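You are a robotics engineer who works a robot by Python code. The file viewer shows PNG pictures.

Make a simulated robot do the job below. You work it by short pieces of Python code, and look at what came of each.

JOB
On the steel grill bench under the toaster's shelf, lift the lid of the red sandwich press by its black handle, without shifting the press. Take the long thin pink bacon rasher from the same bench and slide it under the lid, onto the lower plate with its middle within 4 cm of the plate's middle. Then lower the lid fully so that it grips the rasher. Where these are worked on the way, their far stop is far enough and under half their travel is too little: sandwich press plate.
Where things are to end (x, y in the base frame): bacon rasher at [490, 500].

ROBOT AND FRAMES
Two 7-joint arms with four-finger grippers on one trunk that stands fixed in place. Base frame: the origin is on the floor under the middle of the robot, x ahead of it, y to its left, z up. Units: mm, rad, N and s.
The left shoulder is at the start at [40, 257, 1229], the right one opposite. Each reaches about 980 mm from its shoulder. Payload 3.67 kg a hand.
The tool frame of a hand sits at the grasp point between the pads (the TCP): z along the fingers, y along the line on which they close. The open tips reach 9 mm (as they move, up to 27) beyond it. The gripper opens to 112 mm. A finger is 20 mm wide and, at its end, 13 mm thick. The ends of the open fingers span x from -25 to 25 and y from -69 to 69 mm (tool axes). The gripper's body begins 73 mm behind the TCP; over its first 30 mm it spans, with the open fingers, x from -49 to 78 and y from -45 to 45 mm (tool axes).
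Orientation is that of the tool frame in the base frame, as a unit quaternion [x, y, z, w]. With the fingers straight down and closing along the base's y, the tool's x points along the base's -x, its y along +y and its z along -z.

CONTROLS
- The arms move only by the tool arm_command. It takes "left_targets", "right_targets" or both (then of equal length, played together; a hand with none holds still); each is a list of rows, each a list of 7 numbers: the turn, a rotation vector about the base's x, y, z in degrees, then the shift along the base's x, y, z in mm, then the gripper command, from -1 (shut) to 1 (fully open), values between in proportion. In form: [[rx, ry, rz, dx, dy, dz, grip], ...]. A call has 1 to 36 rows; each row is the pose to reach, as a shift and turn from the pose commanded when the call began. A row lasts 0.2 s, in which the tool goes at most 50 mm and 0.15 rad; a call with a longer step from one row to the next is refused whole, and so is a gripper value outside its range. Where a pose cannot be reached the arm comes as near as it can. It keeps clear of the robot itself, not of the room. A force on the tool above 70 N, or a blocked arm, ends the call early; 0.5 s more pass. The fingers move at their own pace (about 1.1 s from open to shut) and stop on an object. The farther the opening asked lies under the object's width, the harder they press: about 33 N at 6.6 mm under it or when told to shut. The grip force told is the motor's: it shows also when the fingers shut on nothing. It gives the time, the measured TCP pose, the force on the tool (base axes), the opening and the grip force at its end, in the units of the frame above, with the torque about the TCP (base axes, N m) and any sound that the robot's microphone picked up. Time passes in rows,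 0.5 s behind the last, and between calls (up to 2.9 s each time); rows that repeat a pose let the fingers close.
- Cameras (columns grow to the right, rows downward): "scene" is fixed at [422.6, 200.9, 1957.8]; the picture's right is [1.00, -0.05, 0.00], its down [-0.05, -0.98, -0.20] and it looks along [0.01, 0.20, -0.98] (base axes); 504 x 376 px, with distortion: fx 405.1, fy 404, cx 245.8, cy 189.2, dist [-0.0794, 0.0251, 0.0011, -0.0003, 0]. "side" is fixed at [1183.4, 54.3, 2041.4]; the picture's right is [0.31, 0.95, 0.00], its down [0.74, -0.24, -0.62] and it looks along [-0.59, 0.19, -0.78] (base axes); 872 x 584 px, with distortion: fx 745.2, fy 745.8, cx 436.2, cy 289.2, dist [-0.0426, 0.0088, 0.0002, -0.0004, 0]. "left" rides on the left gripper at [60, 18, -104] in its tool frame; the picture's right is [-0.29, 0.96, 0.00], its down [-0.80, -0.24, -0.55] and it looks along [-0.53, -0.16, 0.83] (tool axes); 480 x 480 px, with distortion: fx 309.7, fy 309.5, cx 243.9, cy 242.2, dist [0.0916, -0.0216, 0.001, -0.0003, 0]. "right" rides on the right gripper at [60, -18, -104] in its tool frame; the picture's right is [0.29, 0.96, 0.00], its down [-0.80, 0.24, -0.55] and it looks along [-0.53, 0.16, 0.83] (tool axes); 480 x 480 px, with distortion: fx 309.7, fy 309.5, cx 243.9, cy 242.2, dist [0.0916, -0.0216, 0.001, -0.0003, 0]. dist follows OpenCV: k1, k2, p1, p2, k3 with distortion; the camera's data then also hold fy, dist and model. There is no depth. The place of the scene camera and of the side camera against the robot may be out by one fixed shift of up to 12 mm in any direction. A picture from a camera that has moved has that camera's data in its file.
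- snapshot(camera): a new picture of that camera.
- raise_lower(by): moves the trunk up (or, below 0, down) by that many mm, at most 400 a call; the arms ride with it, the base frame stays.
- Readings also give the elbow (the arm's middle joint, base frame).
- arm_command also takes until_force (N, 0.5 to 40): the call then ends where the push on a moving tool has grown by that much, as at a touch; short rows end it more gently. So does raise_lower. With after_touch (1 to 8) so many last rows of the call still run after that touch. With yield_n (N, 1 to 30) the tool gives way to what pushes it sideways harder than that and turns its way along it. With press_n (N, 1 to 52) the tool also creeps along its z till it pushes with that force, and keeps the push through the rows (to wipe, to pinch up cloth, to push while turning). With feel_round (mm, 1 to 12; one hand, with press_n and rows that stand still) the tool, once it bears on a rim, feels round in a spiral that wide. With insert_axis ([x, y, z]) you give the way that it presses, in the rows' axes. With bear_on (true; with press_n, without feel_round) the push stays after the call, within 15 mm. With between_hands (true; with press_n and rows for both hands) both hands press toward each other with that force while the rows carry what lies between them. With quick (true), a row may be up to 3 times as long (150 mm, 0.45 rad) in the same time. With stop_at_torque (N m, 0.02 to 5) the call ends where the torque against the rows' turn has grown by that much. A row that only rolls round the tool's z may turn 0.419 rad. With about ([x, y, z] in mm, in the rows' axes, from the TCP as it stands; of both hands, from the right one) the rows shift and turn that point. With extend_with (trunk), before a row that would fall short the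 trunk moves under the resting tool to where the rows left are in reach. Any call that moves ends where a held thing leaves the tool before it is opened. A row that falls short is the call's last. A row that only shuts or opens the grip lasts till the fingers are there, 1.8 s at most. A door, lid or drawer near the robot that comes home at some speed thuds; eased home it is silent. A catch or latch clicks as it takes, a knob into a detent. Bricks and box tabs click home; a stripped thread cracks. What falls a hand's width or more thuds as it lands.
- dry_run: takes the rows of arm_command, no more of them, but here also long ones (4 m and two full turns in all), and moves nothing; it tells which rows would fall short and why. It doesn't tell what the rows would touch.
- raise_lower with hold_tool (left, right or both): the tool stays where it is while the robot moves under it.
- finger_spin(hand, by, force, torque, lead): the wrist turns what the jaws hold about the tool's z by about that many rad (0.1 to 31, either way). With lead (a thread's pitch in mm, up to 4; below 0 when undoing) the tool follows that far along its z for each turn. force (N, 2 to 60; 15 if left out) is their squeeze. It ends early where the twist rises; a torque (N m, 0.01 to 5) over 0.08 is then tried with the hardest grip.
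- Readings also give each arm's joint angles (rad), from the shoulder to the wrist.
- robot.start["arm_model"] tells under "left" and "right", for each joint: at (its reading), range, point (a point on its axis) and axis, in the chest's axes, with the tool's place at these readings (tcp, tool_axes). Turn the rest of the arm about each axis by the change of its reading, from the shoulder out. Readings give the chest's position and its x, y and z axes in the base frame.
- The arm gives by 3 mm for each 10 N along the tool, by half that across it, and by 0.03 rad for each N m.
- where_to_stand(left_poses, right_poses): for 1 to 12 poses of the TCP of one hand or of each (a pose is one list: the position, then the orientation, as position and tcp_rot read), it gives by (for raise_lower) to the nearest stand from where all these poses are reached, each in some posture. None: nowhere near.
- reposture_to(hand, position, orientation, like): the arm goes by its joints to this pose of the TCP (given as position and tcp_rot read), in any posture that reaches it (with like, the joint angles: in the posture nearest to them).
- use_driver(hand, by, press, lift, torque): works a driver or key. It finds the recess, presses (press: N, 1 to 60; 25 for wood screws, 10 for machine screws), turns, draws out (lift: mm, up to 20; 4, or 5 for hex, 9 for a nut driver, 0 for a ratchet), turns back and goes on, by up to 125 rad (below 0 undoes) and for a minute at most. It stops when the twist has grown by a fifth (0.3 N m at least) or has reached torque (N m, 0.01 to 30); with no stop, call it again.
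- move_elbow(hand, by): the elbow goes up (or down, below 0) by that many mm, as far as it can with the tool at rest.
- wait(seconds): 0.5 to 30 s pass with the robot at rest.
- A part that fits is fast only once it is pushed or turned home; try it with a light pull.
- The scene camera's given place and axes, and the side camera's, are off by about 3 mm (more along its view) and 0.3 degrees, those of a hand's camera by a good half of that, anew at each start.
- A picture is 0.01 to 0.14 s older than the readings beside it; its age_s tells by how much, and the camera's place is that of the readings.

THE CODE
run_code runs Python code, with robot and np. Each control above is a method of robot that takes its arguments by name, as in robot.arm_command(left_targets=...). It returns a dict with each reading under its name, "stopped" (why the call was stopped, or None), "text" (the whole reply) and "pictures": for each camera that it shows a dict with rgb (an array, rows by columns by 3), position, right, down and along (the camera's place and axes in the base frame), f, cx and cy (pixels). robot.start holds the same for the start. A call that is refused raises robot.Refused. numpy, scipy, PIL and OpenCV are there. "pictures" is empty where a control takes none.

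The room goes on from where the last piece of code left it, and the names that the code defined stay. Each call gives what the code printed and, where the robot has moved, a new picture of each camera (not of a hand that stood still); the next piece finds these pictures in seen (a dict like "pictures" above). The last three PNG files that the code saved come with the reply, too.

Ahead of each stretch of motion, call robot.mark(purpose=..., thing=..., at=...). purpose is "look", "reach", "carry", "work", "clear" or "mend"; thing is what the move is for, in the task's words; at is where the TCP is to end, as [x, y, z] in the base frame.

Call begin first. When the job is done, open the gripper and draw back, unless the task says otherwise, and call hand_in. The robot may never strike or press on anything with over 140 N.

Request:
begin()

```text
The code runs in /workdir/runs/start0.
t: 0.0
left_position: [447.8, 484.3, 1391.8]
left_tcp_rot: [-0.001, 1.0, -0.001, 0.0]
left_ft_force: [0.2, -0.1, 0.5]
left_ft_torque: [0.04, -0.02, -0.03]
left_grip_width: 112.0
left_grasp_force: 0.0
left_joint angles: [-0.014, 2.262, 0.386, 1.47, 2.269, -1.913, 0.173]
left_elbow: [73.6, 518.8, 1462.2]
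right_position: [505.4, 50.5, 1370.1]
right_tcp_rot: [0.0, 1.0, -0.001, 0.0]
right_ft_force: [0.7, -0.6, -0.9]
right_ft_torque: [0.0, -0.02, 0.0]
right_grip_width: 112.0
right_grasp_force: 0.1
right_joint angles: [2.098, 0.136, -1.351, 1.176, -1.161, 2.011, -1.948]
right_elbow: [342.4, -272.5, 1415.0]
trunk travel left (down, up): [-350.0, 164.0]
chest position: [4.9, 3.5, 1226.7]
chest axes: [[1.0, 0.0002, -0.004], [-0.0002, 1.0, -0.0021], [0.004, 0.0021, 1.0]]
at 0 s; pictures: scene, right, left, side
```

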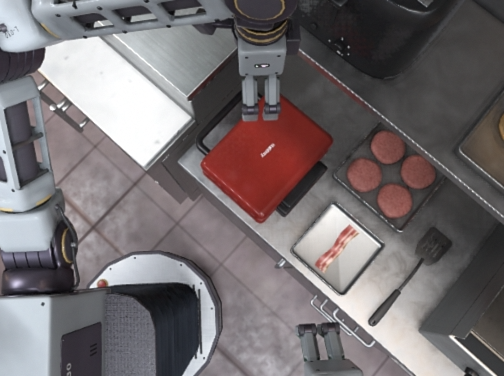

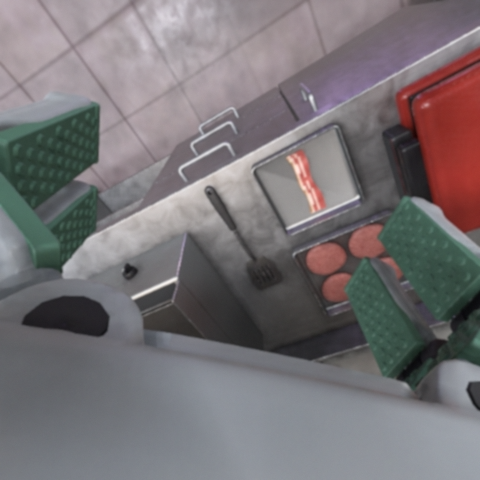

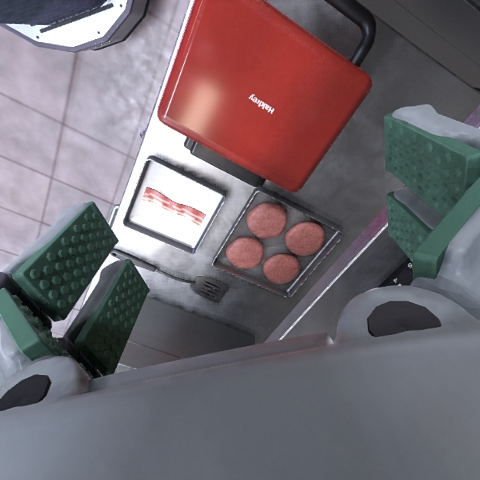

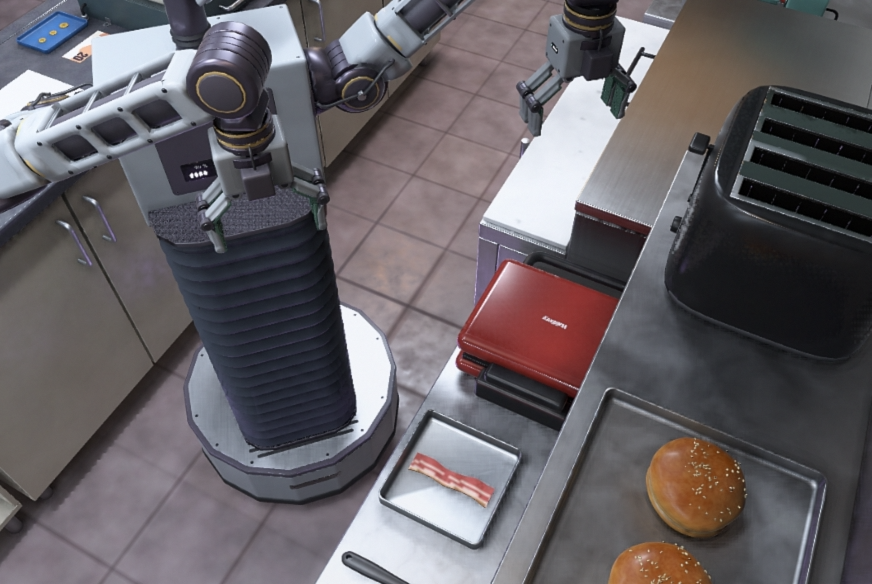

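```python
import cv2, json
from PIL import Image
from scipy.spatial.transform import Rotation as R
st=robot.start
print(st.keys())
P0=st['pictures']
for k,v in P0.items():
    print(k,{kk:(vv if kk!='rgb' else vv.shape) for kk,vv in v.items()})
print(json.dumps(st['arm_model'],default=lambda o:np.array(o).tolist()))
def up(p,name,box=None,s=3):
    im=Image.fromarray(p['rgb'])
    if box: im=im.crop(box)
    im=im.resize((int(im.width*s),int(im.height*s)),Image.LANCZOS); im.save(name)
up(P0['scene'],'a.png',(160,50,460,350),4)
up(P0['side'],'b.png',(360,180,720,584),3)
up(P0['left'],'c.png',(100,0,420,320),4)
```

```text
dict_keys(['stopped', 'text', 't', 'left_position', 'left_tcp_rot', 'left_ft_force', 'left_ft_torque', 'left_grip_width', 'left_grasp_force', 'left_joint angles', 'left_elbow', 'right_position', 'right_tcp_rot', 'right_ft_force', 'right_ft_torque', 'right_grip_width', 'right_grasp_force', 'right_joint angles', 'right_elbow', 'trunk travel left (down, up)', 'chest position', 'chest axes', 'pictures', 'arm_model'])
scene {'position': array([ 422.6,  200.9, 1957.8]), 'right': array([ 0.9987, -0.0502,  0.    ]), 'down': array([-0.0492, -0.9795, -0.1953]), 'along': array([ 0.0098,  0.195 , -0.9807]), 'f': 405.1, 'cx': 245.8, 'cy': 189.2, 'fy': 404.0, 'dist': array([-0.0794,  0.0251,  0.0011, -0.0003,  0.    ]), 'model': 'radial', 'age_s': 0.109, 'rgb': (376, 504, 3)}
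right {'position': array([ 447. ,   31.7, 1474.5]), 'right': array([-2.895e-01,  9.571e-01, -5.000e-04]), 'down': array([0.7984, 0.2418, 0.5515]), 'along': array([ 0.5279,  0.1593, -0.8342]), 'f': 309.7, 'cx': 243.9, 'cy': 242.2, 'fy': 309.5, 'dist': array([ 0.0916, -0.0216,  0.001 , -0.0003,  0.    ]), 'model': 'radial', 'age_s': 0.106, 'rgb': (480, 480, 3)}
left {'position': array([ 388. ,  503.2, 1495. ]), 'right': array([ 0.285 ,  0.9586, -0.0015]), 'down': array([ 0.7984, -0.2366,  0.5537]), 'along': array([ 0.5305, -0.159 , -0.8327]), 'f': 309.7, 'cx': 243.9, 'cy': 242.2, 'fy': 309.5, 'dist': array([ 0.0916, -0.0216,  0.001 , -0.0003,  0.    ]), 'model': 'radial', 'age_s': 0.087, 'rgb': (480, 480, 3)}
side {'position': array([1183.4,   54.3, 2041.4]), 'right': array([0.3075, 0.9515, 0.    ]), 'down': array([ 0.7449, -0.2407, -0.6223]), 'along': array([-0.5921,  0.1914, -0.7828]), 'f': 745.2, 'cx': 436.2, 'cy': 289.2, 'fy': 745.8, 'dist': array([-0.0426,  0.0088,  0.0002, -0.0004,  0.    ]), 'model': 'radial', 'age_s': 0.112, 'rgb': (584, 872, 3)}
{"left": {"at": [-0.01449, 2.2616, 0.38485, 1.46939, 2.26858, -1.91323, 0.17226], "range": [[-1.15192, 2.96706], [-0.40143, 2.56563], [-2.56563, 2.56563], [0.03491, 2.51327], [-2.86234, 2.86234], [-2.00713, 2.00713], [-3.00197, 3.00197]], "point": [[35.1, 178.5, 1.4], [35.1, 254.0, 1.6], [35.8, 335.1, 68.9], [67.5, 516.7, 235.1], [183.1, 521.7, 298.5], [434.6, 478.1, 391.5], [435.0, 478.3, 336.5]], "axis": [[0.0, -1.0, -0.0021], [0.9999, 0.0, -0.0106], [-0.0067, -0.7695, -0.6386], [0.3679, 0.592, -0.7171], [-0.9257, 0.1606, -0.3424], [-0.1693, -0.9855, -0.0045], [-0.0076, -0.0032, 1.0]], "slides": [false, false, false, false, false, false, false], "tcp": [436.2, 478.8, 170.0], "tool_axes": [[-1.0, -0.0021, -0.0076], [-0.0021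, 1.0, 0.0032], [0.0076, 0.0032, -1.0]]}, "right": {"at": [2.09858, 0.13561, -1.35071, 1.17653, -1.16082, 2.00975, -1.94866], "range": [[-1.15192, 2.96706], [-0.40143, 2.56563], [-2.56563, 2.56563], [0.03491, 2.51327], [-2.86234, 2.86234], [-2.00713, 2.00713], [-3.00197, 3.00197]], "point": [[35.1, -183.6, 0.7], [35.1, -259.1, 0.5], [125.1, -273.4, 53.5], [335.4, -275.7, 185.3], [403.1, -184.4, 252.1], [493.0, 43.8, 369.0], [493.4, 44.0, 314.0]], "axis": [[0.0, -1.0, -0.0021], [0.507, 0.0018, -0.8619], [0.854, -0.1362, 0.5021], [-0.5202, -0.2181, 0.8257], [0.3308, 0.8399, 0.4302], [-0.9295, 0.3689, -0.0055], [0.0073, 0.0033, -1.0]], "slides": [false, false, false, false, false, false, false], "tcp": [494.6, 44.5, 147.5], "tool_axes": [[-1.0, 0.0, -0.0073], [-0.0001, 1.0, 0.0033], [0.0073, 0.0033, -1.0]]}}
at 0 s; pictures: a.png, b.png, c.png
```

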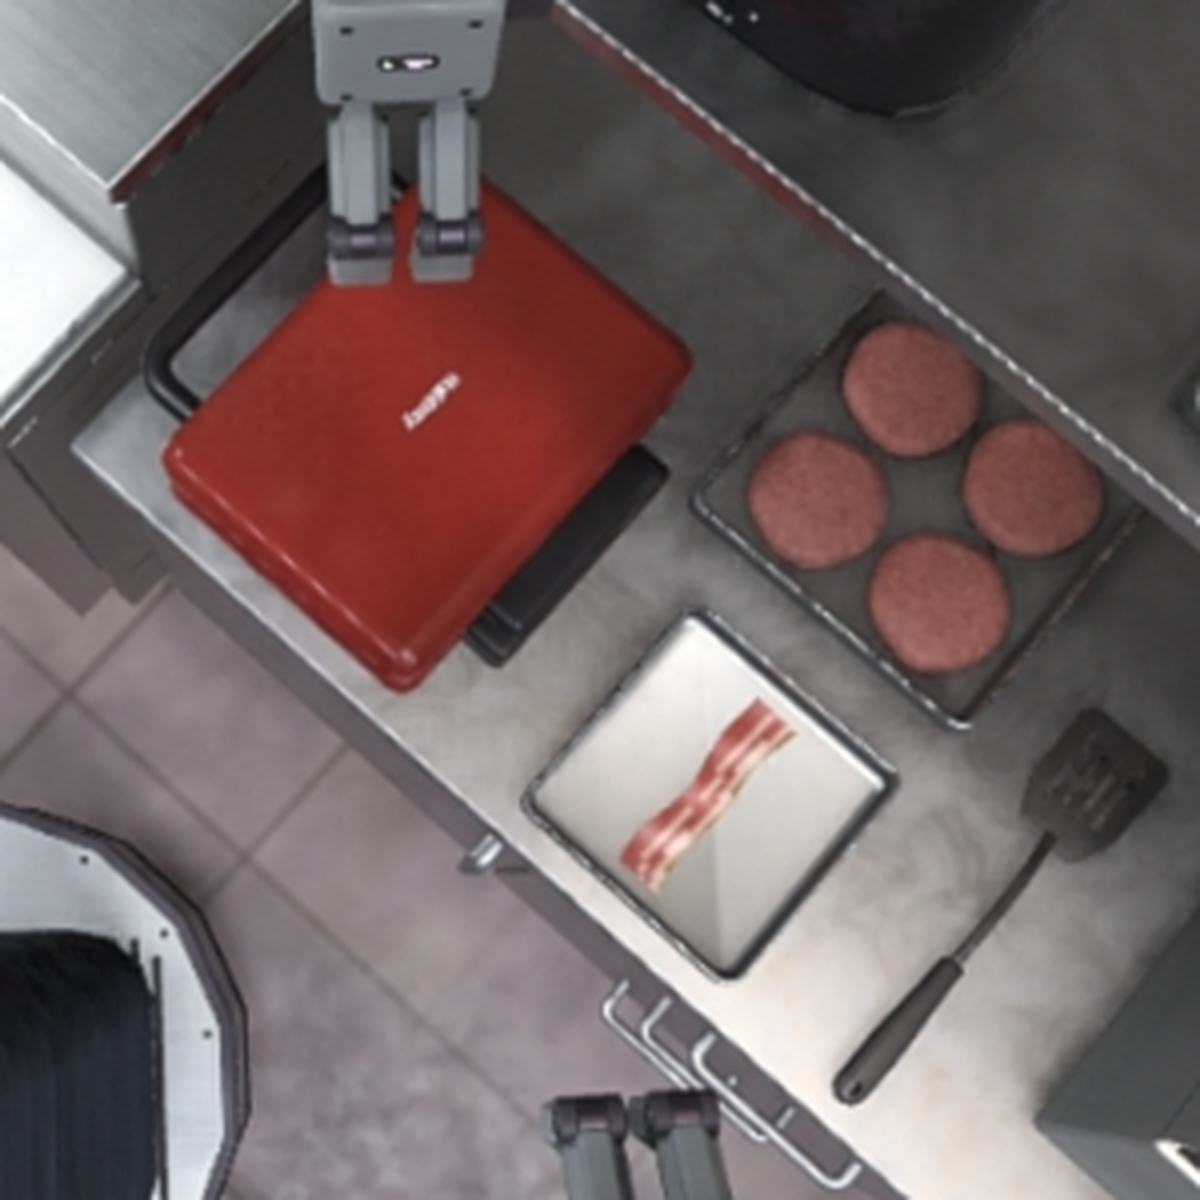

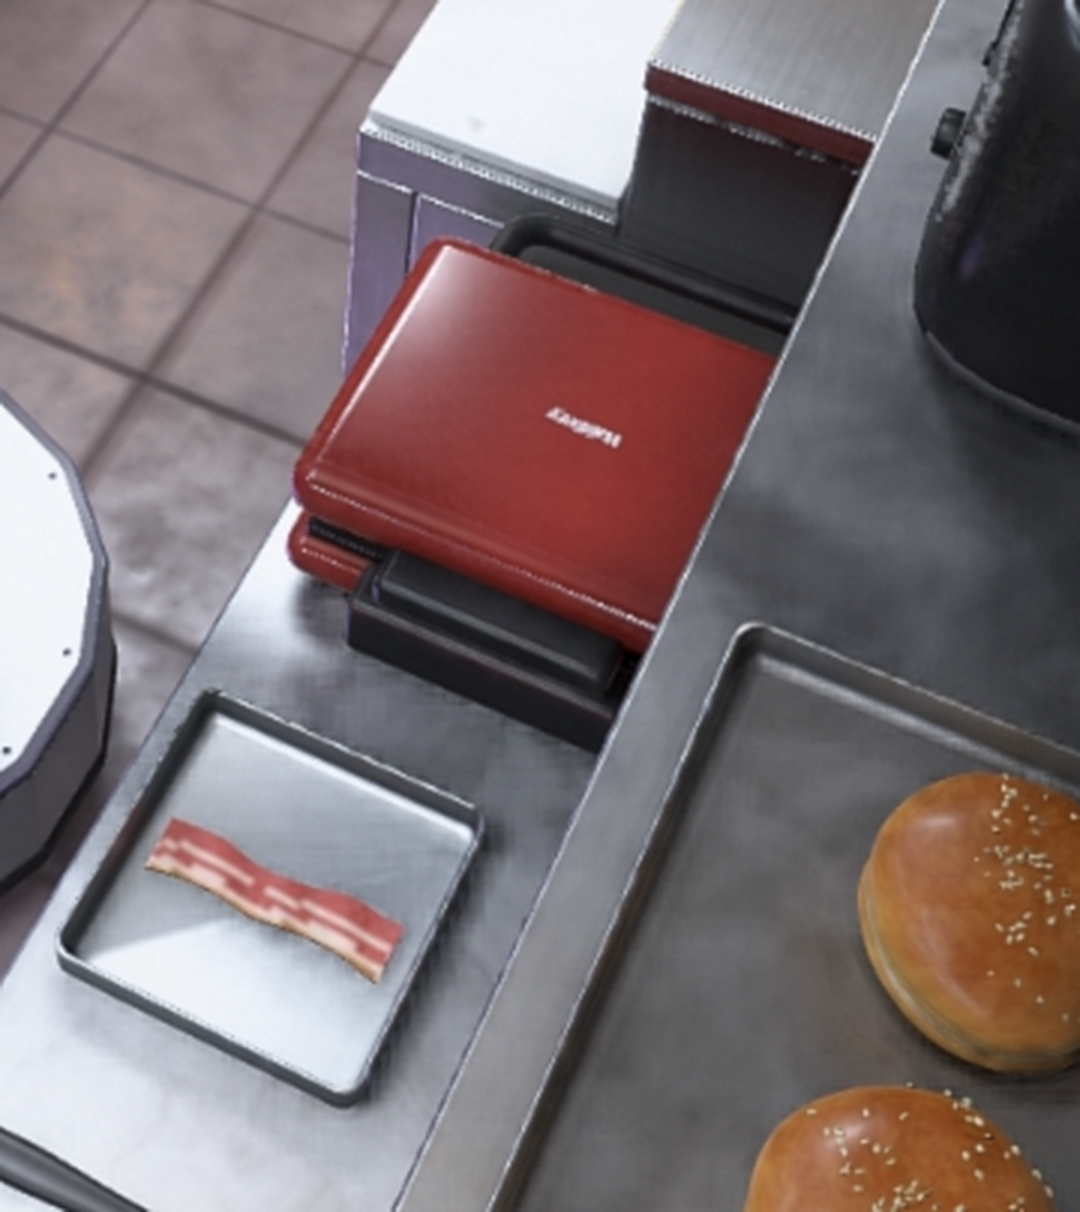

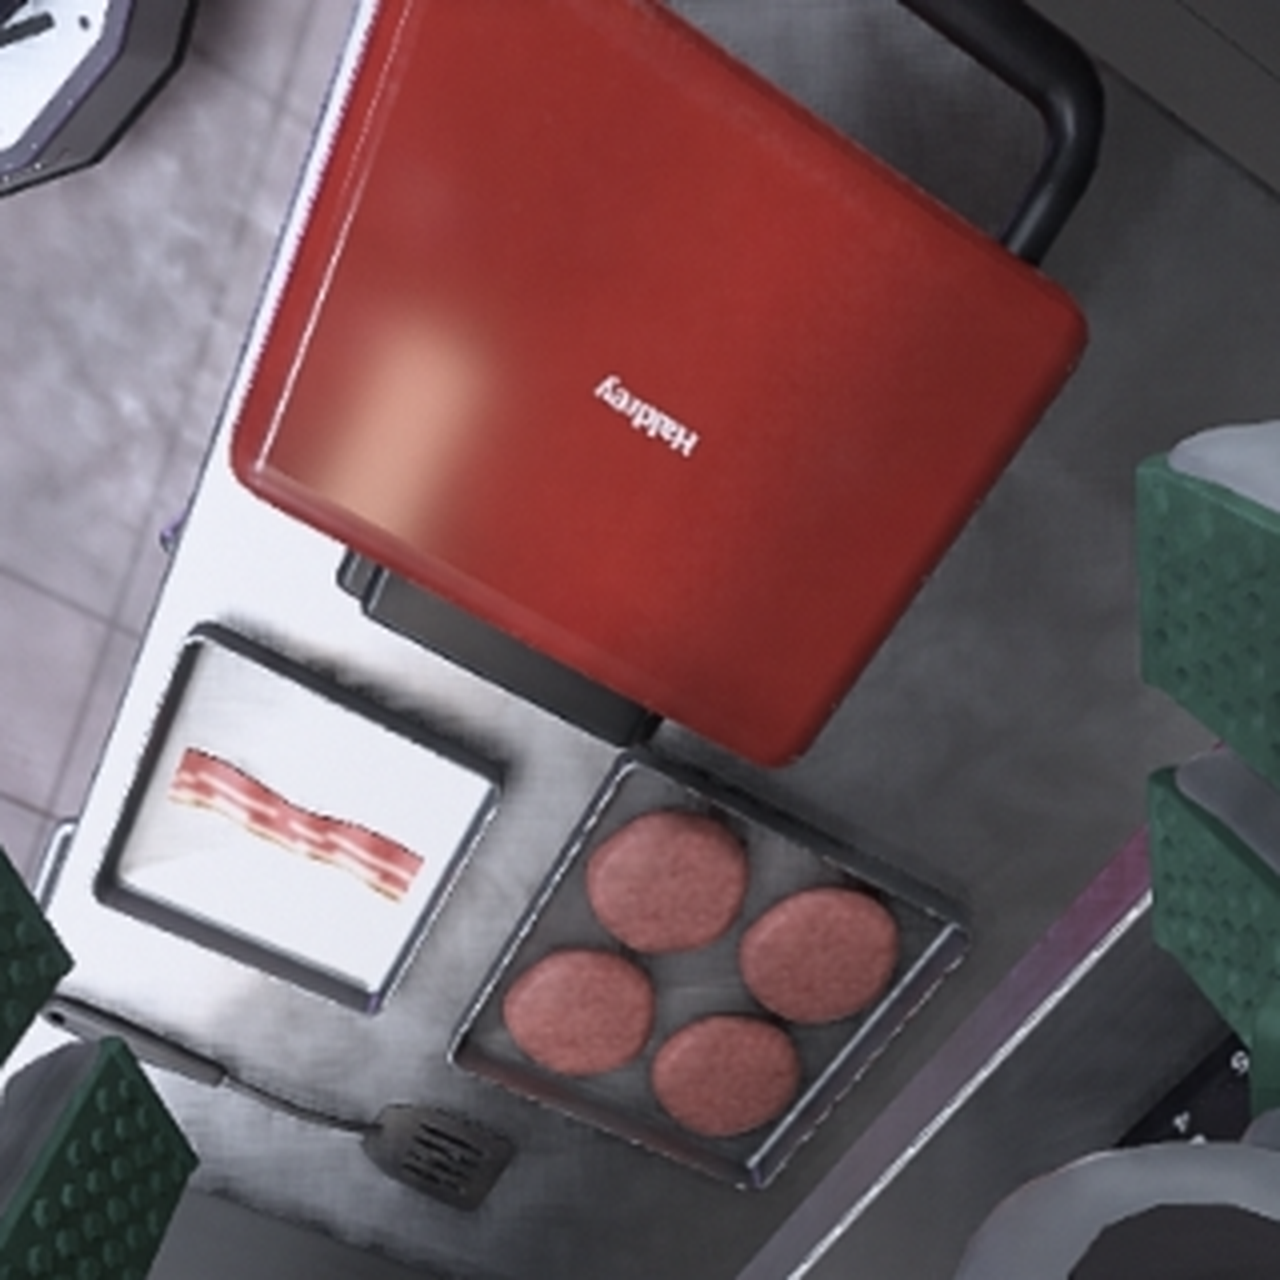

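```python
def K(p): return np.array([[p['f'],0,p['cx']],[0,p['fy'],p['cy']],[0,0,1.]])
def ray(p,uv):
    n=cv2.undistortPointsIter(np.array([[uv]],float),K(p),np.array(p['dist']),None,None,(3,100,1e-9))[0,0]
    d=n[0]*p['right']+n[1]*p['down']+p['along']
    return np.array(p['position']),d/np.linalg.norm(d)
def proj(p,X):
    X=np.atleast_2d(np.array(X,float))-p['position']
    c=np.stack([X@p['right'],X@p['down'],X@p['along']],1)
    uv,_=cv2.projectPoints(c,np.zeros(3),np.zeros(3),K(p),np.array(p['dist']))
    return uv[:,0]
def tri(obs):
    A=np.zeros((3,3));b=np.zeros(3);rs=[]
    for p,uv in obs:
        o,d=ray(p,uv);M=np.eye(3)-np.outer(d,d);A+=M;b+=M@o;rs.append((o,M))
    X=np.linalg.solve(A,b)
    return X,[round(float(np.linalg.norm(M@(X-o))),1) for o,M in rs]
def onz(p,uv,z):
    o,d=ray(p,uv);return o+d*(z-o[2])/d[2]
np.set_printoptions(precision=1,suppress=True,linewidth=150)
S=lambda x,y:(P0['scene'],(160+(x+.5)/4-.5,50+(y+.5)/4-.5))
D=lambda x,y:(P0['side'],(360+(x+.5)/3-.5,180+(y+.5)/3-.5))
L=lambda x,y:(P0['left'],(100+(x+.5)/4-.5,0+(y+.5)/4-.5))
pts={
'logo':[S(431,401),D(584,427),L(647,416)],
'bacon a':[S(620,857),D(173,818),L(188,748)],
'bacon b':[S(657,892),D(145,866),L(168,797)],
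'bacon c':[S(759,697),D(404,927),L(424,858)],
'bacon d':[S(797,733),D(379,982),L(399,902)],
'tray1':[S(524,802),D(210,690),L(200,626)],
'tray2':[S(697,610),D(482,812),L(503,772)],
'tray3':[S(897,778),D(350,1098),L(375,1008)],
'tray4':[S(730,977),D(60,955),L(98,892)],
'lid hinge near':[S(402,660),D(310,478),L(260,470)],
'lid handle near':[S(178,455),D(445,248)],
'lid far handle':[S(478,183),L(1075,310)],
'lid far hinge':[S(685,360),L(785,755)],
'hinge top near':[S(515,630),D(380,590),L(368,610)],
'hinge top far':[S(660,470),D(610,665),L(625,742)],
'handle corner near':[S(157,365),D(525,228)],
'cab corner':[S(115,192),D(650,65)],
'cab corner low':[S(138,282),D(615,215)],
}
T={}
for k,v in pts.items():
    T[k],e=tri(v);print(k,T[k],e)
up(P0['right'],'a.png',(220,40,480,300),4)
```

```text
logo [491.1 503.8 942.7] [3.2, 0.5, 3.5]
bacon a [607.7 205.6 827.6] [5.0, 0.9, 4.3]
bacon b [631.9 180.7 827.9] [4.4, 0.7, 3.9]
bacon c [713.8 310.7 827.7] [5.9, 1.1, 5.6]
bacon d [739.2 284.8 826.2] [5.3, 2.0, 5.6]
tray1 [542.  248.7 843.4] [5.9, 1.9, 4.5]
tray2 [669.  375.3 842.9] [9.2, 2.8, 7.3]
tray3 [801.4 246.5 841.2] [6.0, 0.5, 5.6]
tray4 [673.9 119.4 840.4] [5.5, 0.6, 5.2]
lid hinge near [465.3 337.7 926.7] [0.9, 0.3, 0.7]
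lid handle near [327.8 477.9 937.5] [0.0, 0.0]
lid far handle [545.9 728.  768. ] [10.6, 10.6]
lid far hinge [667.5 532.  911.8] [3.8, 3.8]
hinge top near [540.3 355.5 906.1] [2.2, 0.6, 2.7]
hinge top far [637.8 456.9 920.5] [6.6, 3.1, 7.0]
handle corner near [313.6 544.2 919.3] [2.0, 2.0]
cab corner [ 303.3  619.  1038. ] [0.0, 0.0]
cab corner low [299.  618.  889.8] [0.3, 0.3]
at 0 s; pictures: a.png
```

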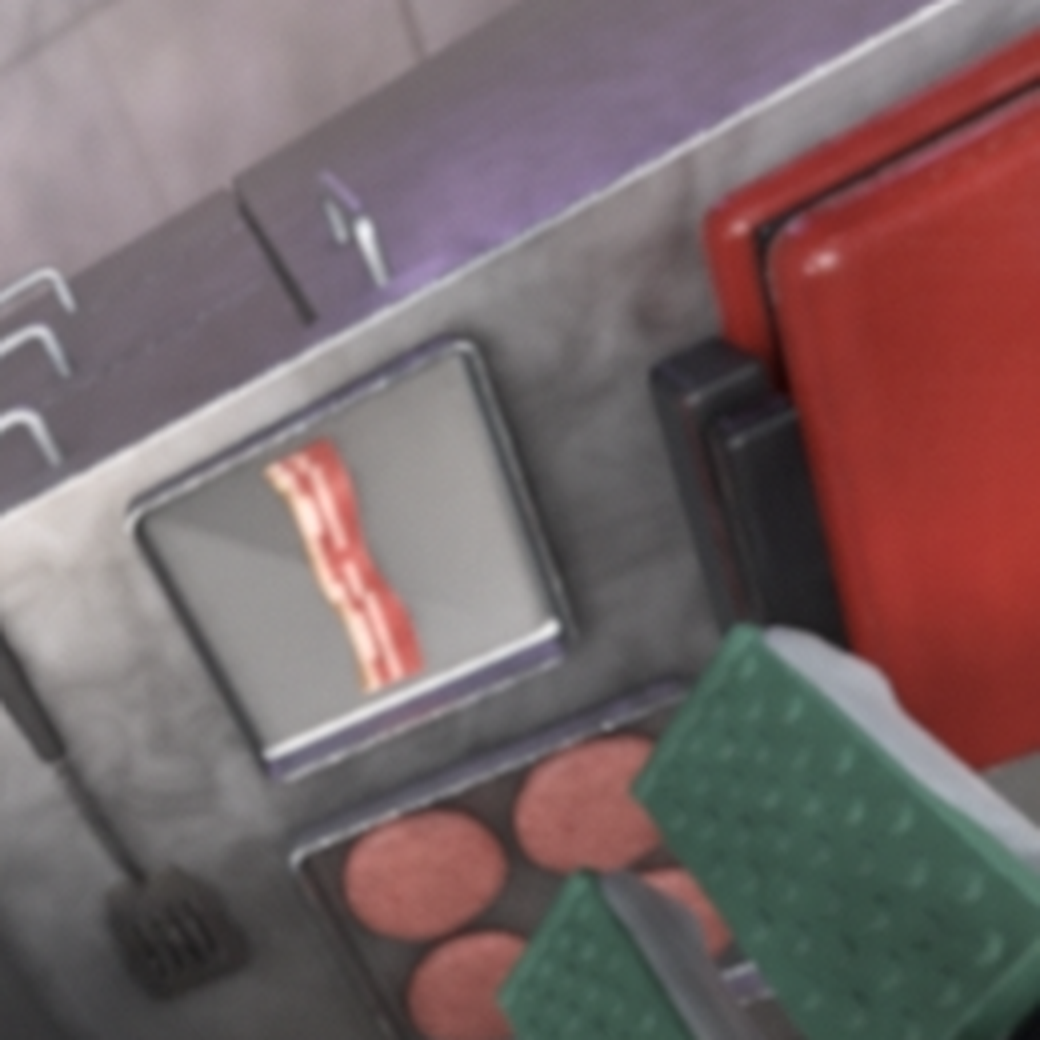

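```python
from scipy.optimize import least_squares
Rr=lambda x,y:(P0['right'],(220+(x+.5)/4-.5,40+(y+.5)/4-.5))
pts={
'logo':[S(431,401),D(584,427),L(647,416)],
'bacon a':[S(620,857),D(173,818),L(188,748),Rr(329,438)],
'bacon b':[S(657,892),D(145,866),L(168,797),Rr(265,466)],
'bacon c':[S(759,697),D(404,927),L(424,858),Rr(425,668)],
'bacon d':[S(797,733),D(379,982),L(399,902),Rr(367,692)],
'tray1':[S(524,802),D(210,690),L(200,626),Rr(468,342)],
'tray3':[S(897,778),D(350,1098),L(375,1008),Rr(272,775)],
'tray4':[S(730,977),D(60,955),L(98,892),Rr(130,518)],
'pat1':[S(818,500),L(667,881),Rr(598,805)],
'pat2':[S(939,603),L(579,1012),Rr(424,875)],
'pat3':[S(912,389),L(819,954)],
'pat4':[S(1033,487),L(725,1075)],
}
import copy
def adj(p,sh,rot):
    q=dict(p);q['position']=p['position']+sh
    Rm=R.from_rotvec(rot).as_matrix()
    for k in('right','down','along'):q[k]=Rm@p[k]
    return q
names={id(P0[k]):k for k in P0}
def cams(x):
    sh=x[:3];out={}
    for i,k in enumerate(['scene','side','left','right']):
        out[k]=adj(P0[k],x[3+6*i:6+6*i]+(sh if i<2 else 0),x[6+6*i:9+6*i]/1000)
    return out
def res(x):
    C=cams(x);r=[]
    for j,(k,v) in enumerate(pts.items()):
        X=x[27+3*j:30+3*j]
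        for p,uv in v: r+=list((proj(C[names[id(p)]],X)[0]-uv)/0.5)
    r+=list(x[:3]/7)
    for i in range(4):
        s=1 if i<2 else .55
        r+=list(x[3+6*i:6+6*i]/(2*s))+list(x[6+6*i:9+6*i]/(3.5*s))
    return np.array(r)
x0=np.concatenate([np.zeros(27)]+[tri(v)[0] for v in pts.values()])
sol=least_squares(res,x0);x=sol.x
print(sol.cost,x[:3],x[3:27].reshape(4,6))
for j,k in enumerate(pts):print(k,x[27+3*j:30+3*j])
C0=cams(x);XB=x.copy()
def fixcam(p,name):
    i=['scene','side'].index(name)
    return adj(p,XB[3+6*i:6+6*i]+XB[:3],XB[6+6*i:9+6*i]/1000)
up(P0['scene'],'a.png',(0,0,504,376),2.5)
up(P0['side'],'b.png',(440,0,872,400),3)
```

```text
18.34679067766376 [-5.2 -1.  -5.6] [[-0.4 -0.1 -0.  -0.8  3.  -1.6]
 [-0.   0.  -0.4 -0.8 -1.5  0.1]
 [-0.7  0.1  0.3  0.7  0.6  0.7]
 [ 0.8 -0.1 -0.1 -0.7 -1.1 -1.4]]
logo [487.5 502.7 935.5]
bacon a [603.7 203.7 821.6]
bacon b [627.7 178.5 821. ]
bacon c [710.2 309.1 822.7]
bacon d [735.6 283.7 821.2]
tray1 [538.1 246.9 837. ]
tray3 [797.6 244.9 836.4]
tray4 [670.1 116.7 833.8]
pat1 [765.8 448.5 826.4]
pat2 [843.9 368.6 829.4]
pat3 [847.1 528.6 822.8]
pat4 [925.9 449.4 824.9]
at 0 s; pictures: a.png, b.png
```

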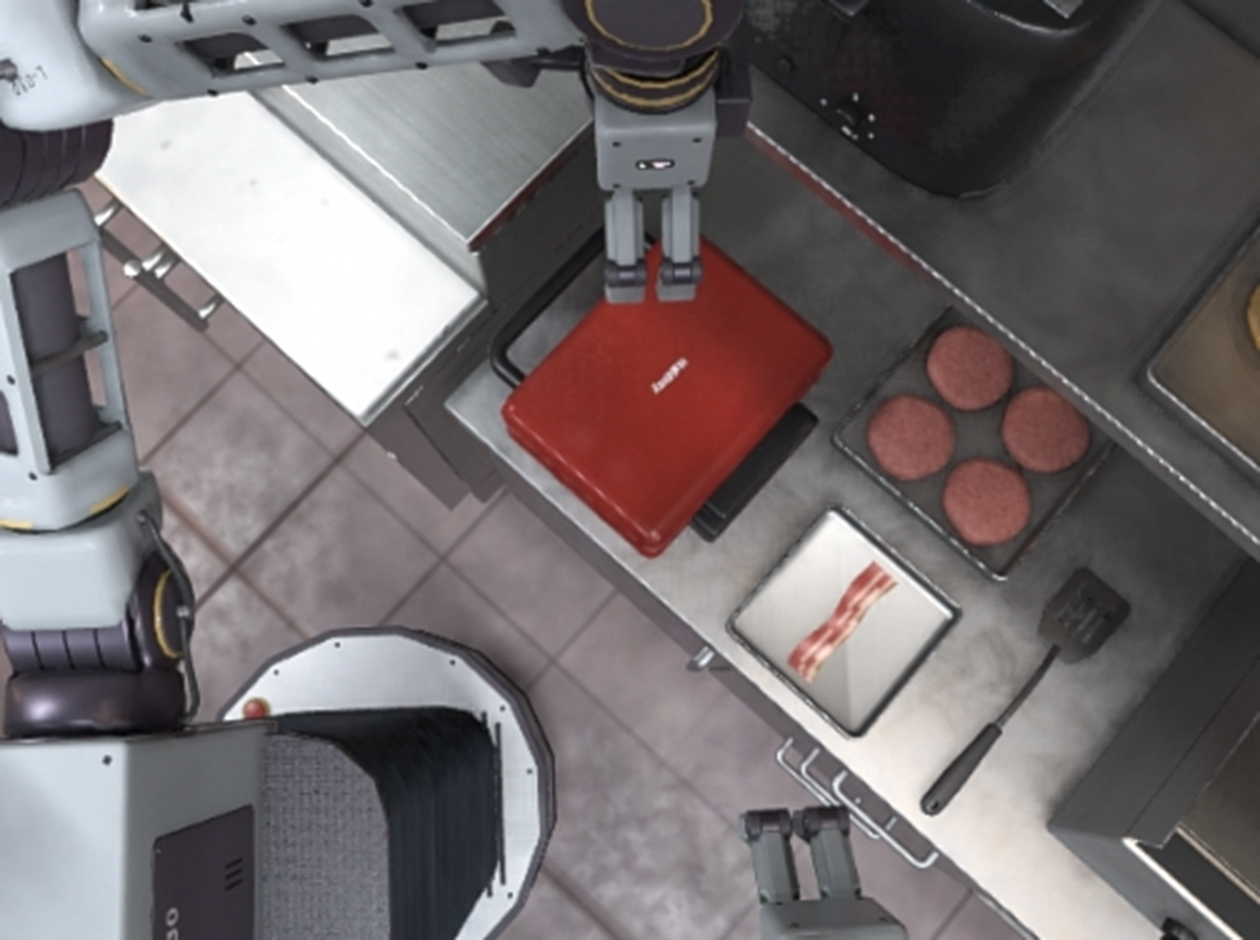

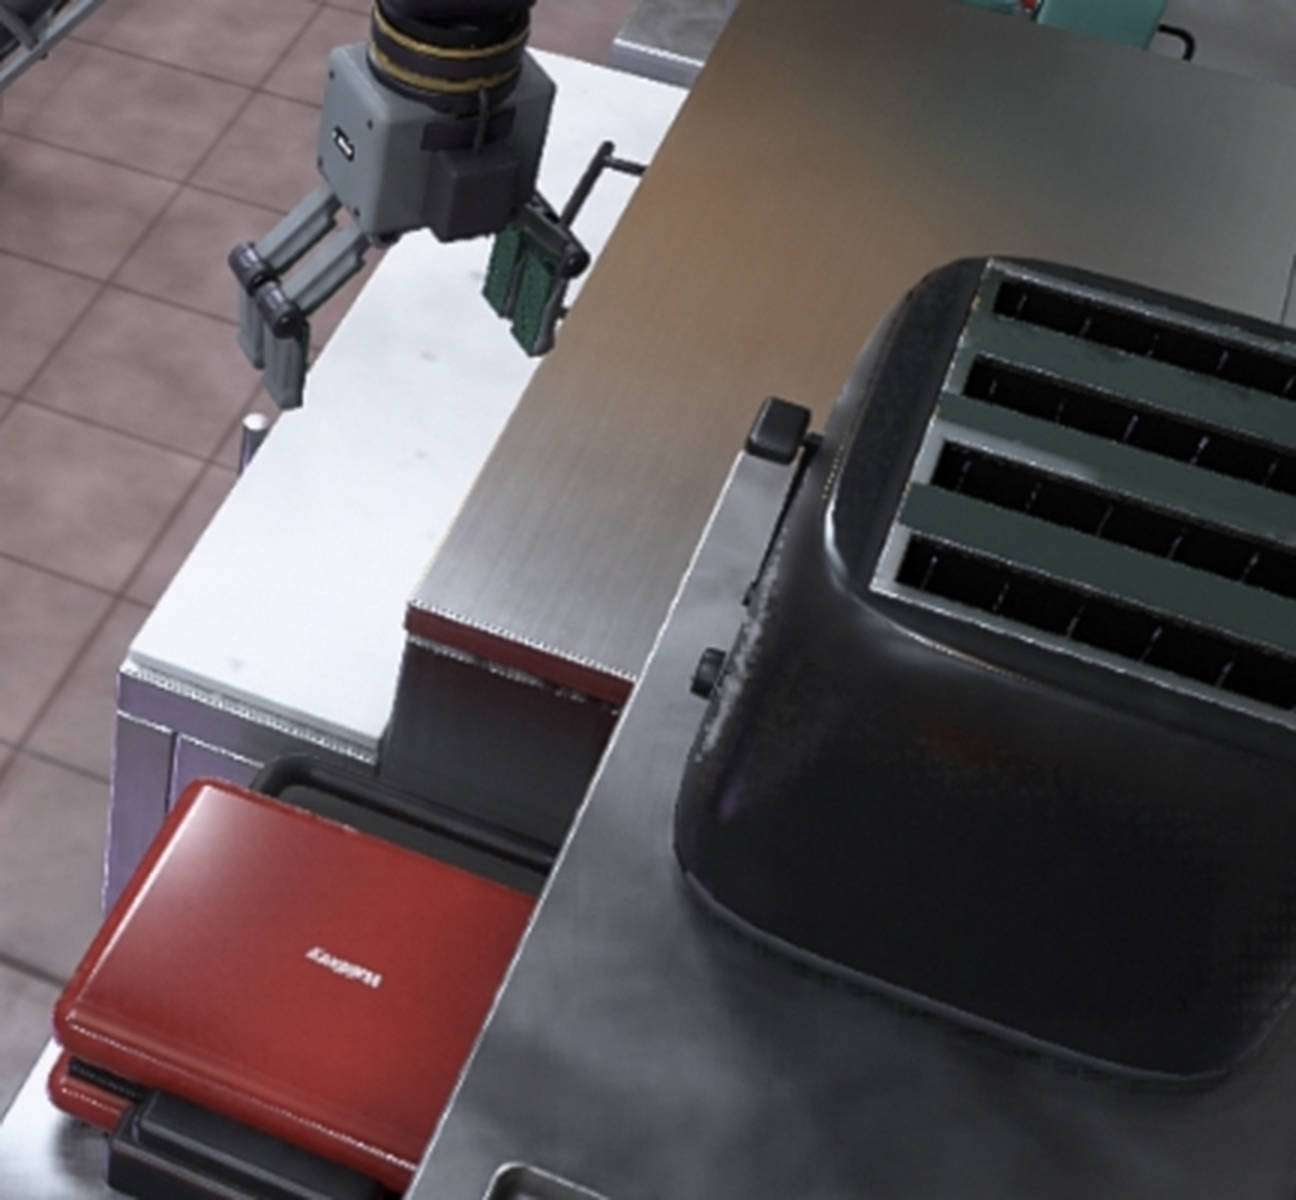

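```python
S=lambda x,y:(C0['scene'],(160+(x+.5)/4-.5,50+(y+.5)/4-.5))
D=lambda x,y:(C0['side'],(360+(x+.5)/3-.5,180+(y+.5)/3-.5))
L=lambda x,y:(C0['left'],(100+(x+.5)/4-.5,0+(y+.5)/4-.5))
Rr=lambda x,y:(C0['right'],(220+(x+.5)/4-.5,40+(y+.5)/4-.5))
S2=lambda x,y:(C0['scene'],((x+.5)/2.5-.5,(y+.5)/2.5-.5))
D2=lambda x,y:(C0['side'],(440+(x+.5)/3-.5,(y+.5)/3-.5))
def plane(a,b):
    o,d1=ray(*a);_,d2=ray(*b);n=np.cross(d1,d2);n/=np.linalg.norm(n);return n,n@o
def line(pl,ref):
    N=np.array([p[0] for p in pl]);c=np.array([p[1] for p in pl])
    d=np.linalg.svd(N)[2][-1]
    X=np.linalg.lstsq(np.vstack([N,d]),np.append(c,d@ref),rcond=None)[0]
    return X,d,N@X-c
ref=np.array([490,500,900.])
for k,pl in {
 'shelf':[plane(S(560,5),S(1195,520)),plane(D(940,5),D(400,1205)),plane(L(1150,893),L(795,1275))],
 'bench':[plane(S(75,447),S(875,1195)),plane(D(293,500),D(2,980)),plane(L(355,5),L(80,820)),plane(Rr(955,3),Rr(3,520))],
 'handle':[plane(S(185,325),S(320,190)),plane(D(560,232),D(785,315)),plane(L(950,0),L(1050,68))],
 'cabtop':[plane(S(120,190),S(305,3)),plane(D(655,66),D(872,138))],
 'cabfront':[plane(S2(470,242),S2(285,88)),plane(D2(412,600),D2(742,3))],
 'white':[plane(S2(362,417),S2(480,292)),plane(D2(132,660),D2(380,737))],
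 }.items():
    X,d,e=line(pl,ref);print(k,X,np.round(d*1000),np.degrees(np.arctan2(d[1],d[0])),e)
```

```text
shelf [ 570.1  579.7 1244.4] [-708.  706.    1.] 135.0602396942814 [-1.2  0.3  0.9]
bench [368.4 381.1 811.8] [-702.  713.    7.] 134.5597662605691 [-2.5  2.  -1.3  1.9]
handle [368.5 615.6 906.7] [687. 725. -40.] 46.547797304975596 [ 0.9 -0.3 -0.7]
cabtop [ 331.6  654.9 1027.7] [706. 708.  16.] 45.10256114041287 [-0. -0.]
cabfront [ 451.2  466.1 1035.2] [-710.  703.  -27.] 135.29308891595323 [-0. -0.]
white [326.5 668.6 888.8] [713. 697.  82.] 44.34915285581125 [-0. -0.]
at 0 s; pictures: none, as the robot has not moved
```

```python
s2=np.sqrt(.5)
B=np.array([[s2,-s2,0],[s2,s2,0],[0,0,1]])  # columns u,v,z
def W(*a): 
    a=np.array(a[0] if len(a)==1 else a,float); return a@B.T
def U(X): return np.array(X,float)@B
def rect(p,z,ur,vr,s=2):
    us=np.arange(ur[0],ur[1],1/s);vs=np.arange(vr[0],vr[1],1/s)
    VV,UU=np.meshgrid(vs[::-1],us[::-1])
    X=W(np.stack([UU.ravel(),VV.ravel(),np.full(UU.size,z)],1))
    uv=proj(p,X).reshape(UU.shape+(2,)).astype(np.float32)
    im=cv2.remap(p['rgb'],uv[...,0],uv[...,1],cv2.INTER_CUBIC)
    return im
def zoom(p,box,s,name,lines=(),gamma=1):
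    a=(255*(p['rgb']/255.)**gamma).astype(np.uint8)
    im=np.array(Image.fromarray(a).crop(box).resize((int((box[2]-box[0])*s),int((box[3]-box[1])*s)),Image.BICUBIC))
    for ln in lines:
        ln=np.array(ln,float)
        if len(ln)>1: ln=np.concatenate([np.linspace(ln[i],ln[i+1],8) for i in range(len(ln)-1)])
        uv=(proj(p,W(ln))-box[:2]+.5)*s-.5
        if len(ln)==1: cv2.circle(im,tuple(int(t) for t in uv[0]),3,(0,255,0),1)
        else: cv2.polylines(im,[(uv*16).astype(np.int32)],False,(0,255,0),1,cv2.LINE_AA,4)
    if name: Image.fromarray(im).save(name)
    return im
snaps={k:[robot.snapshot(camera=k)['pictures'][k] for i in range(6)] for k in ['scene','side','left','right']}
for k in snaps:
    C0[k]['rgb']=np.mean([p['rgb'] for p in snaps[k]]+[P0[k]['rgb']],0).astype(np.uint8)
zoom(C0['side'],(445,240,635,440),6,'a.png',gamma=.6)
zoom(C0['scene'],(170,70,345,235),7,'b.png',gamma=.6)
zoom(C0['right'],(370,40,480,220),7,'c.png',gamma=.6)
for k,v in {'white corner':[S2(362,417),D2(132,660)],'cab corner':[S(115,192),D(650,65)],'cab low':[S(138,282),D(615,215)]}.items():
    X,e=tri(v);print(k,U(X),e)
print('bench corner',U(onz(*S(72,447),813)))
```

```text
white corner [453.3 244.8 868.1] [0.0, 0.0]
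cab corner [ 647.1  230.6 1024.7] [0.4, 0.4]
cab low [643.1 233.5 874.6] [0.1, 0.1]
bench corner [530.2 203.4 813. ]
at 0 s; pictures: a.png, b.png, c.png
```

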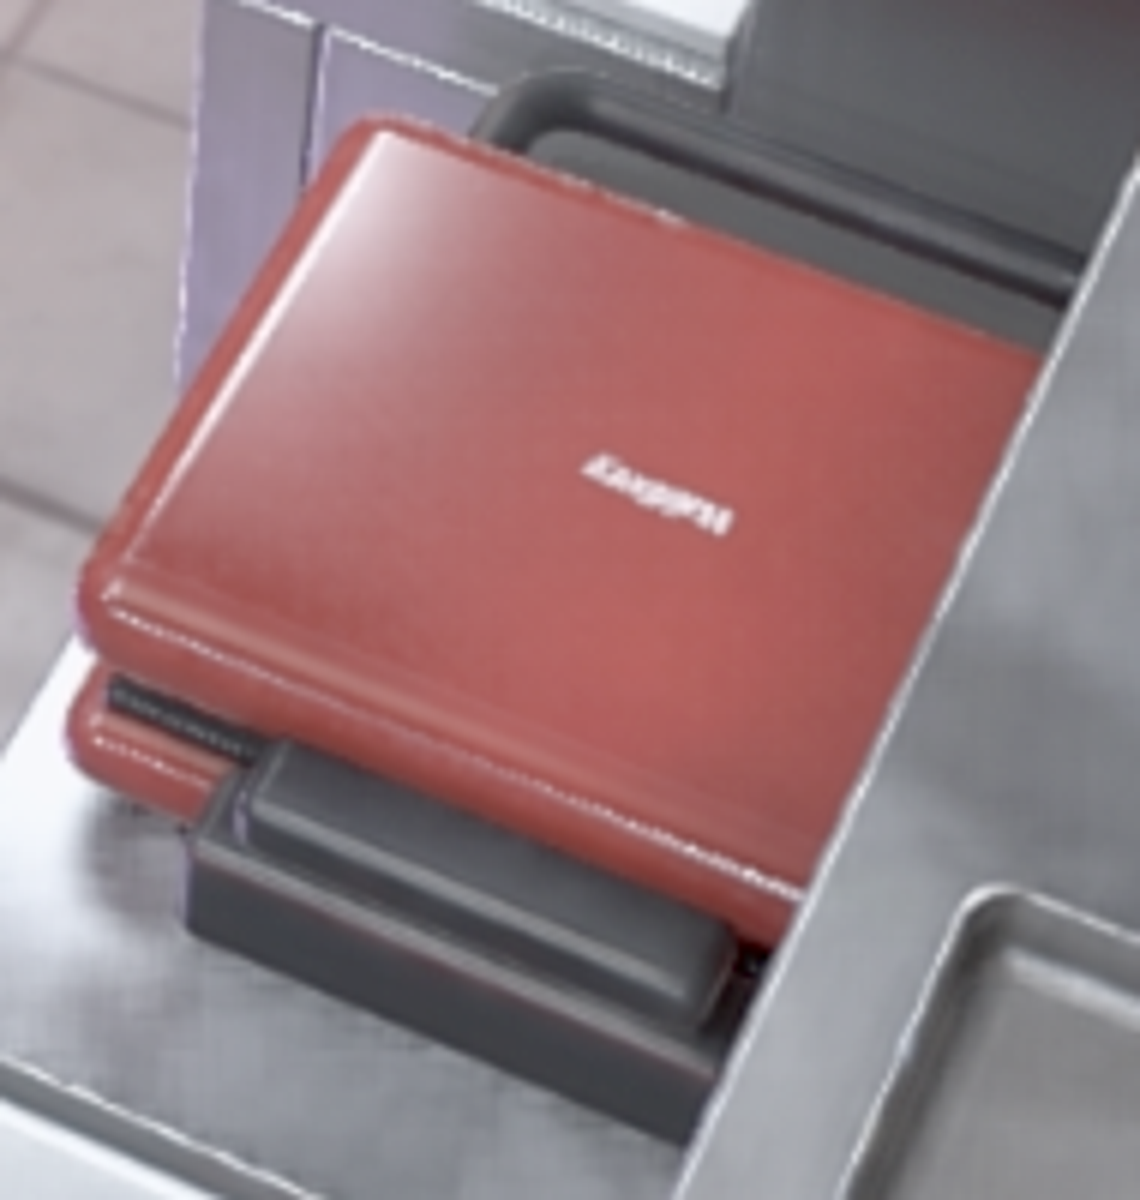

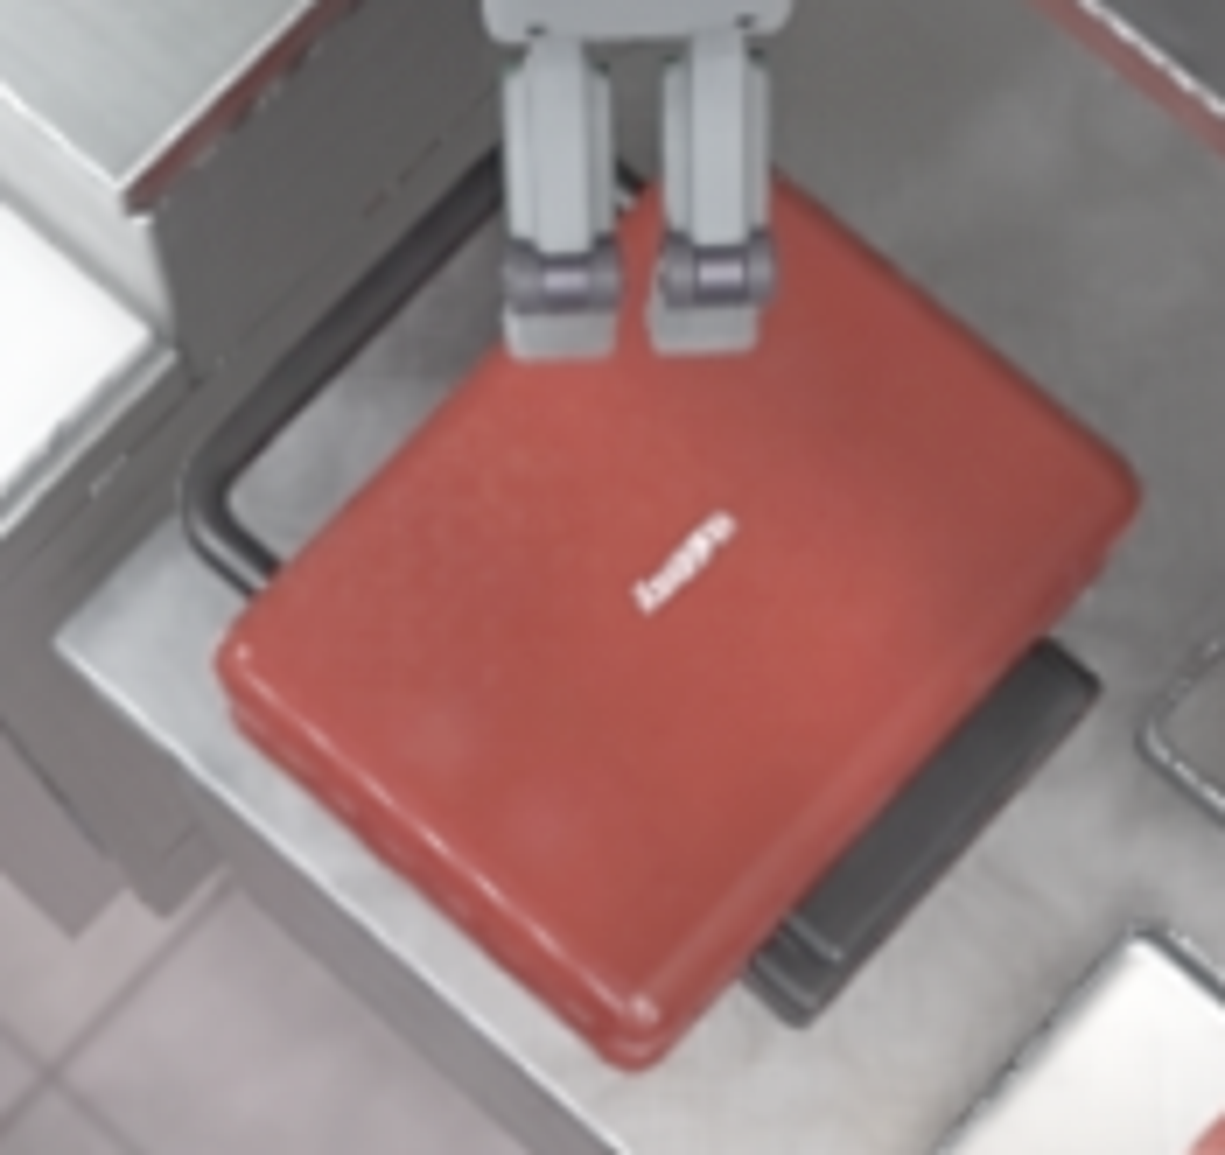

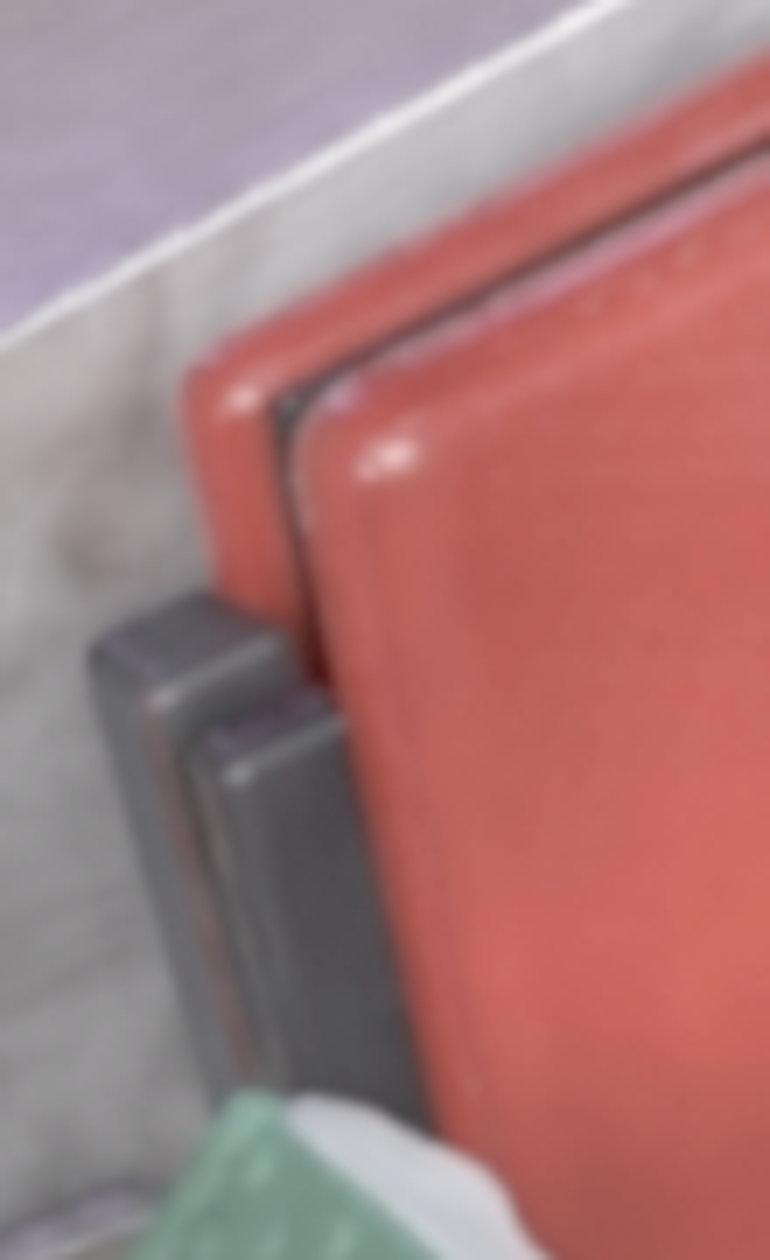

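```python
Z=lambda p,box,s:(lambda x,y:(p,(box[0]+(x+.5)/s-.5,box[1]+(y+.5)/s-.5)))
d_=Z(C0['side'],(445,240),6);s_=Z(C0['scene'],(170,70),7);r_=Z(C0['right'],(370,40),7)
for k,v in {
 'lug top near':[d_(255,802),s_(835,958),r_(237,775),L(368,608)],
 'lug top far':[d_(712,988),s_(1095,685),L(628,738)],
 'tower top near':[d_(198,848),s_(800,1012),r_(160,702),L(342,580)],
 'tower bot near':[d_(190,925),r_(92,660)],
 'plate corner':[d_(112,690),r_(283,403)],
 'lid corner hl':[d_(112,592),s_(643,1005),r_(393,457),L(258,468)],
 'base corner hl':[d_(95,740),r_(243,398)],
 }.items():
    X,e=tri(v);print(k,U(X),e)
for k,pl in {
 'handle':[plane(s_(235,460),s_(490,185)),plane(d_(600,108),d_(1065,285)),plane(L(950,0),L(1050,68))],
 'handle near':[plane(s_(208,535),s_(258,583)),plane(d_(495,135),d_(525,103))],
 }.items():
    X,d,e=line(pl,W(620,170,900));print(k,U(X),np.round(U(d)*1000),e)
hz=906
for a in [s_(235,460),s_(490,185),s_(208,535),s_(258,583),s_(630,182),d_(600,108),d_(1065,285),d_(495,135),L(950,0),L(1050,68),L(1020,250),L(1065,175)]:
    print(U(onz(*a,hz)),U(onz(*a,hz-10)))
for a in [s_(190,490),s_(228,490),s_(350,300),s_(382,330),d_(800,148),d_(790,205)]:print(U(onz(*a,hz)))
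zoom(C0['left'],(290,0,400,110),9,'a.png',gamma=.6)
```

```text
lug top near [ 629.9 -127.3  906.8] [0.5, 1.0, 0.6, 0.5]
lug top far [ 773.2 -127.8  907.8] [2.0, 4.3, 3.5]
tower top near [ 613.7 -131.3  876.5] [1.7, 4.2, 2.6, 0.7]
tower bot near [ 615.5 -133.4  833.3] [0.5, 0.5]
plate corner [563.8 -84.6 862.5] [0.1, 0.1]
lid corner hl [565.2 -87.9 923.7] [1.9, 1.5, 1.3, 1.4]
base corner hl [563.  -89.5 843.8] [2.8, 2.8]
handle [620.3 172.1 906.1] [996.  49. -70.] [ 1.4 -0.4 -1. ]
handle near [594.3 171.2 896.8] [ -78. -959.  273.] [ 0. -0.]
[621.7 173.6 906. ] [623.4 176.7 896. ]
[772.7 177.3 906. ] [776.  180.4 896. ]
[592.6 160.5 906. ] [594.1 163.5 896. ]
[591.4 132.9 906. ] [592.9 135.7 896. ]
[810.8 136.9 906. ] [814.4 139.7 896. ]
[619.5 171.7 906. ] [617.2 180.3 896. ]
[782.2 170.2 906. ] [781.4 178.7 896. ]
[592.8 144.8 906. ] [590.3 153.1 896. ]
[732.8 175.7 906. ] [734.5 177.3 896. ]
[778.  177.5 906. ] [780.5 179.1 896. ]
[806.4 128.5 906. ] [809.4 129.3 896. ]
[805.4 155.4 906. ] [808.3 156.6 896. ]
[601.2 178.2 906. ]
[611.  167.3 906. ]
[700.  185.4 906. ]
[699.1 167.5 906. ]
[685.2 185.7 906. ]
[690.8 161.1 906. ]
at 0 s; pictures: a.png
```

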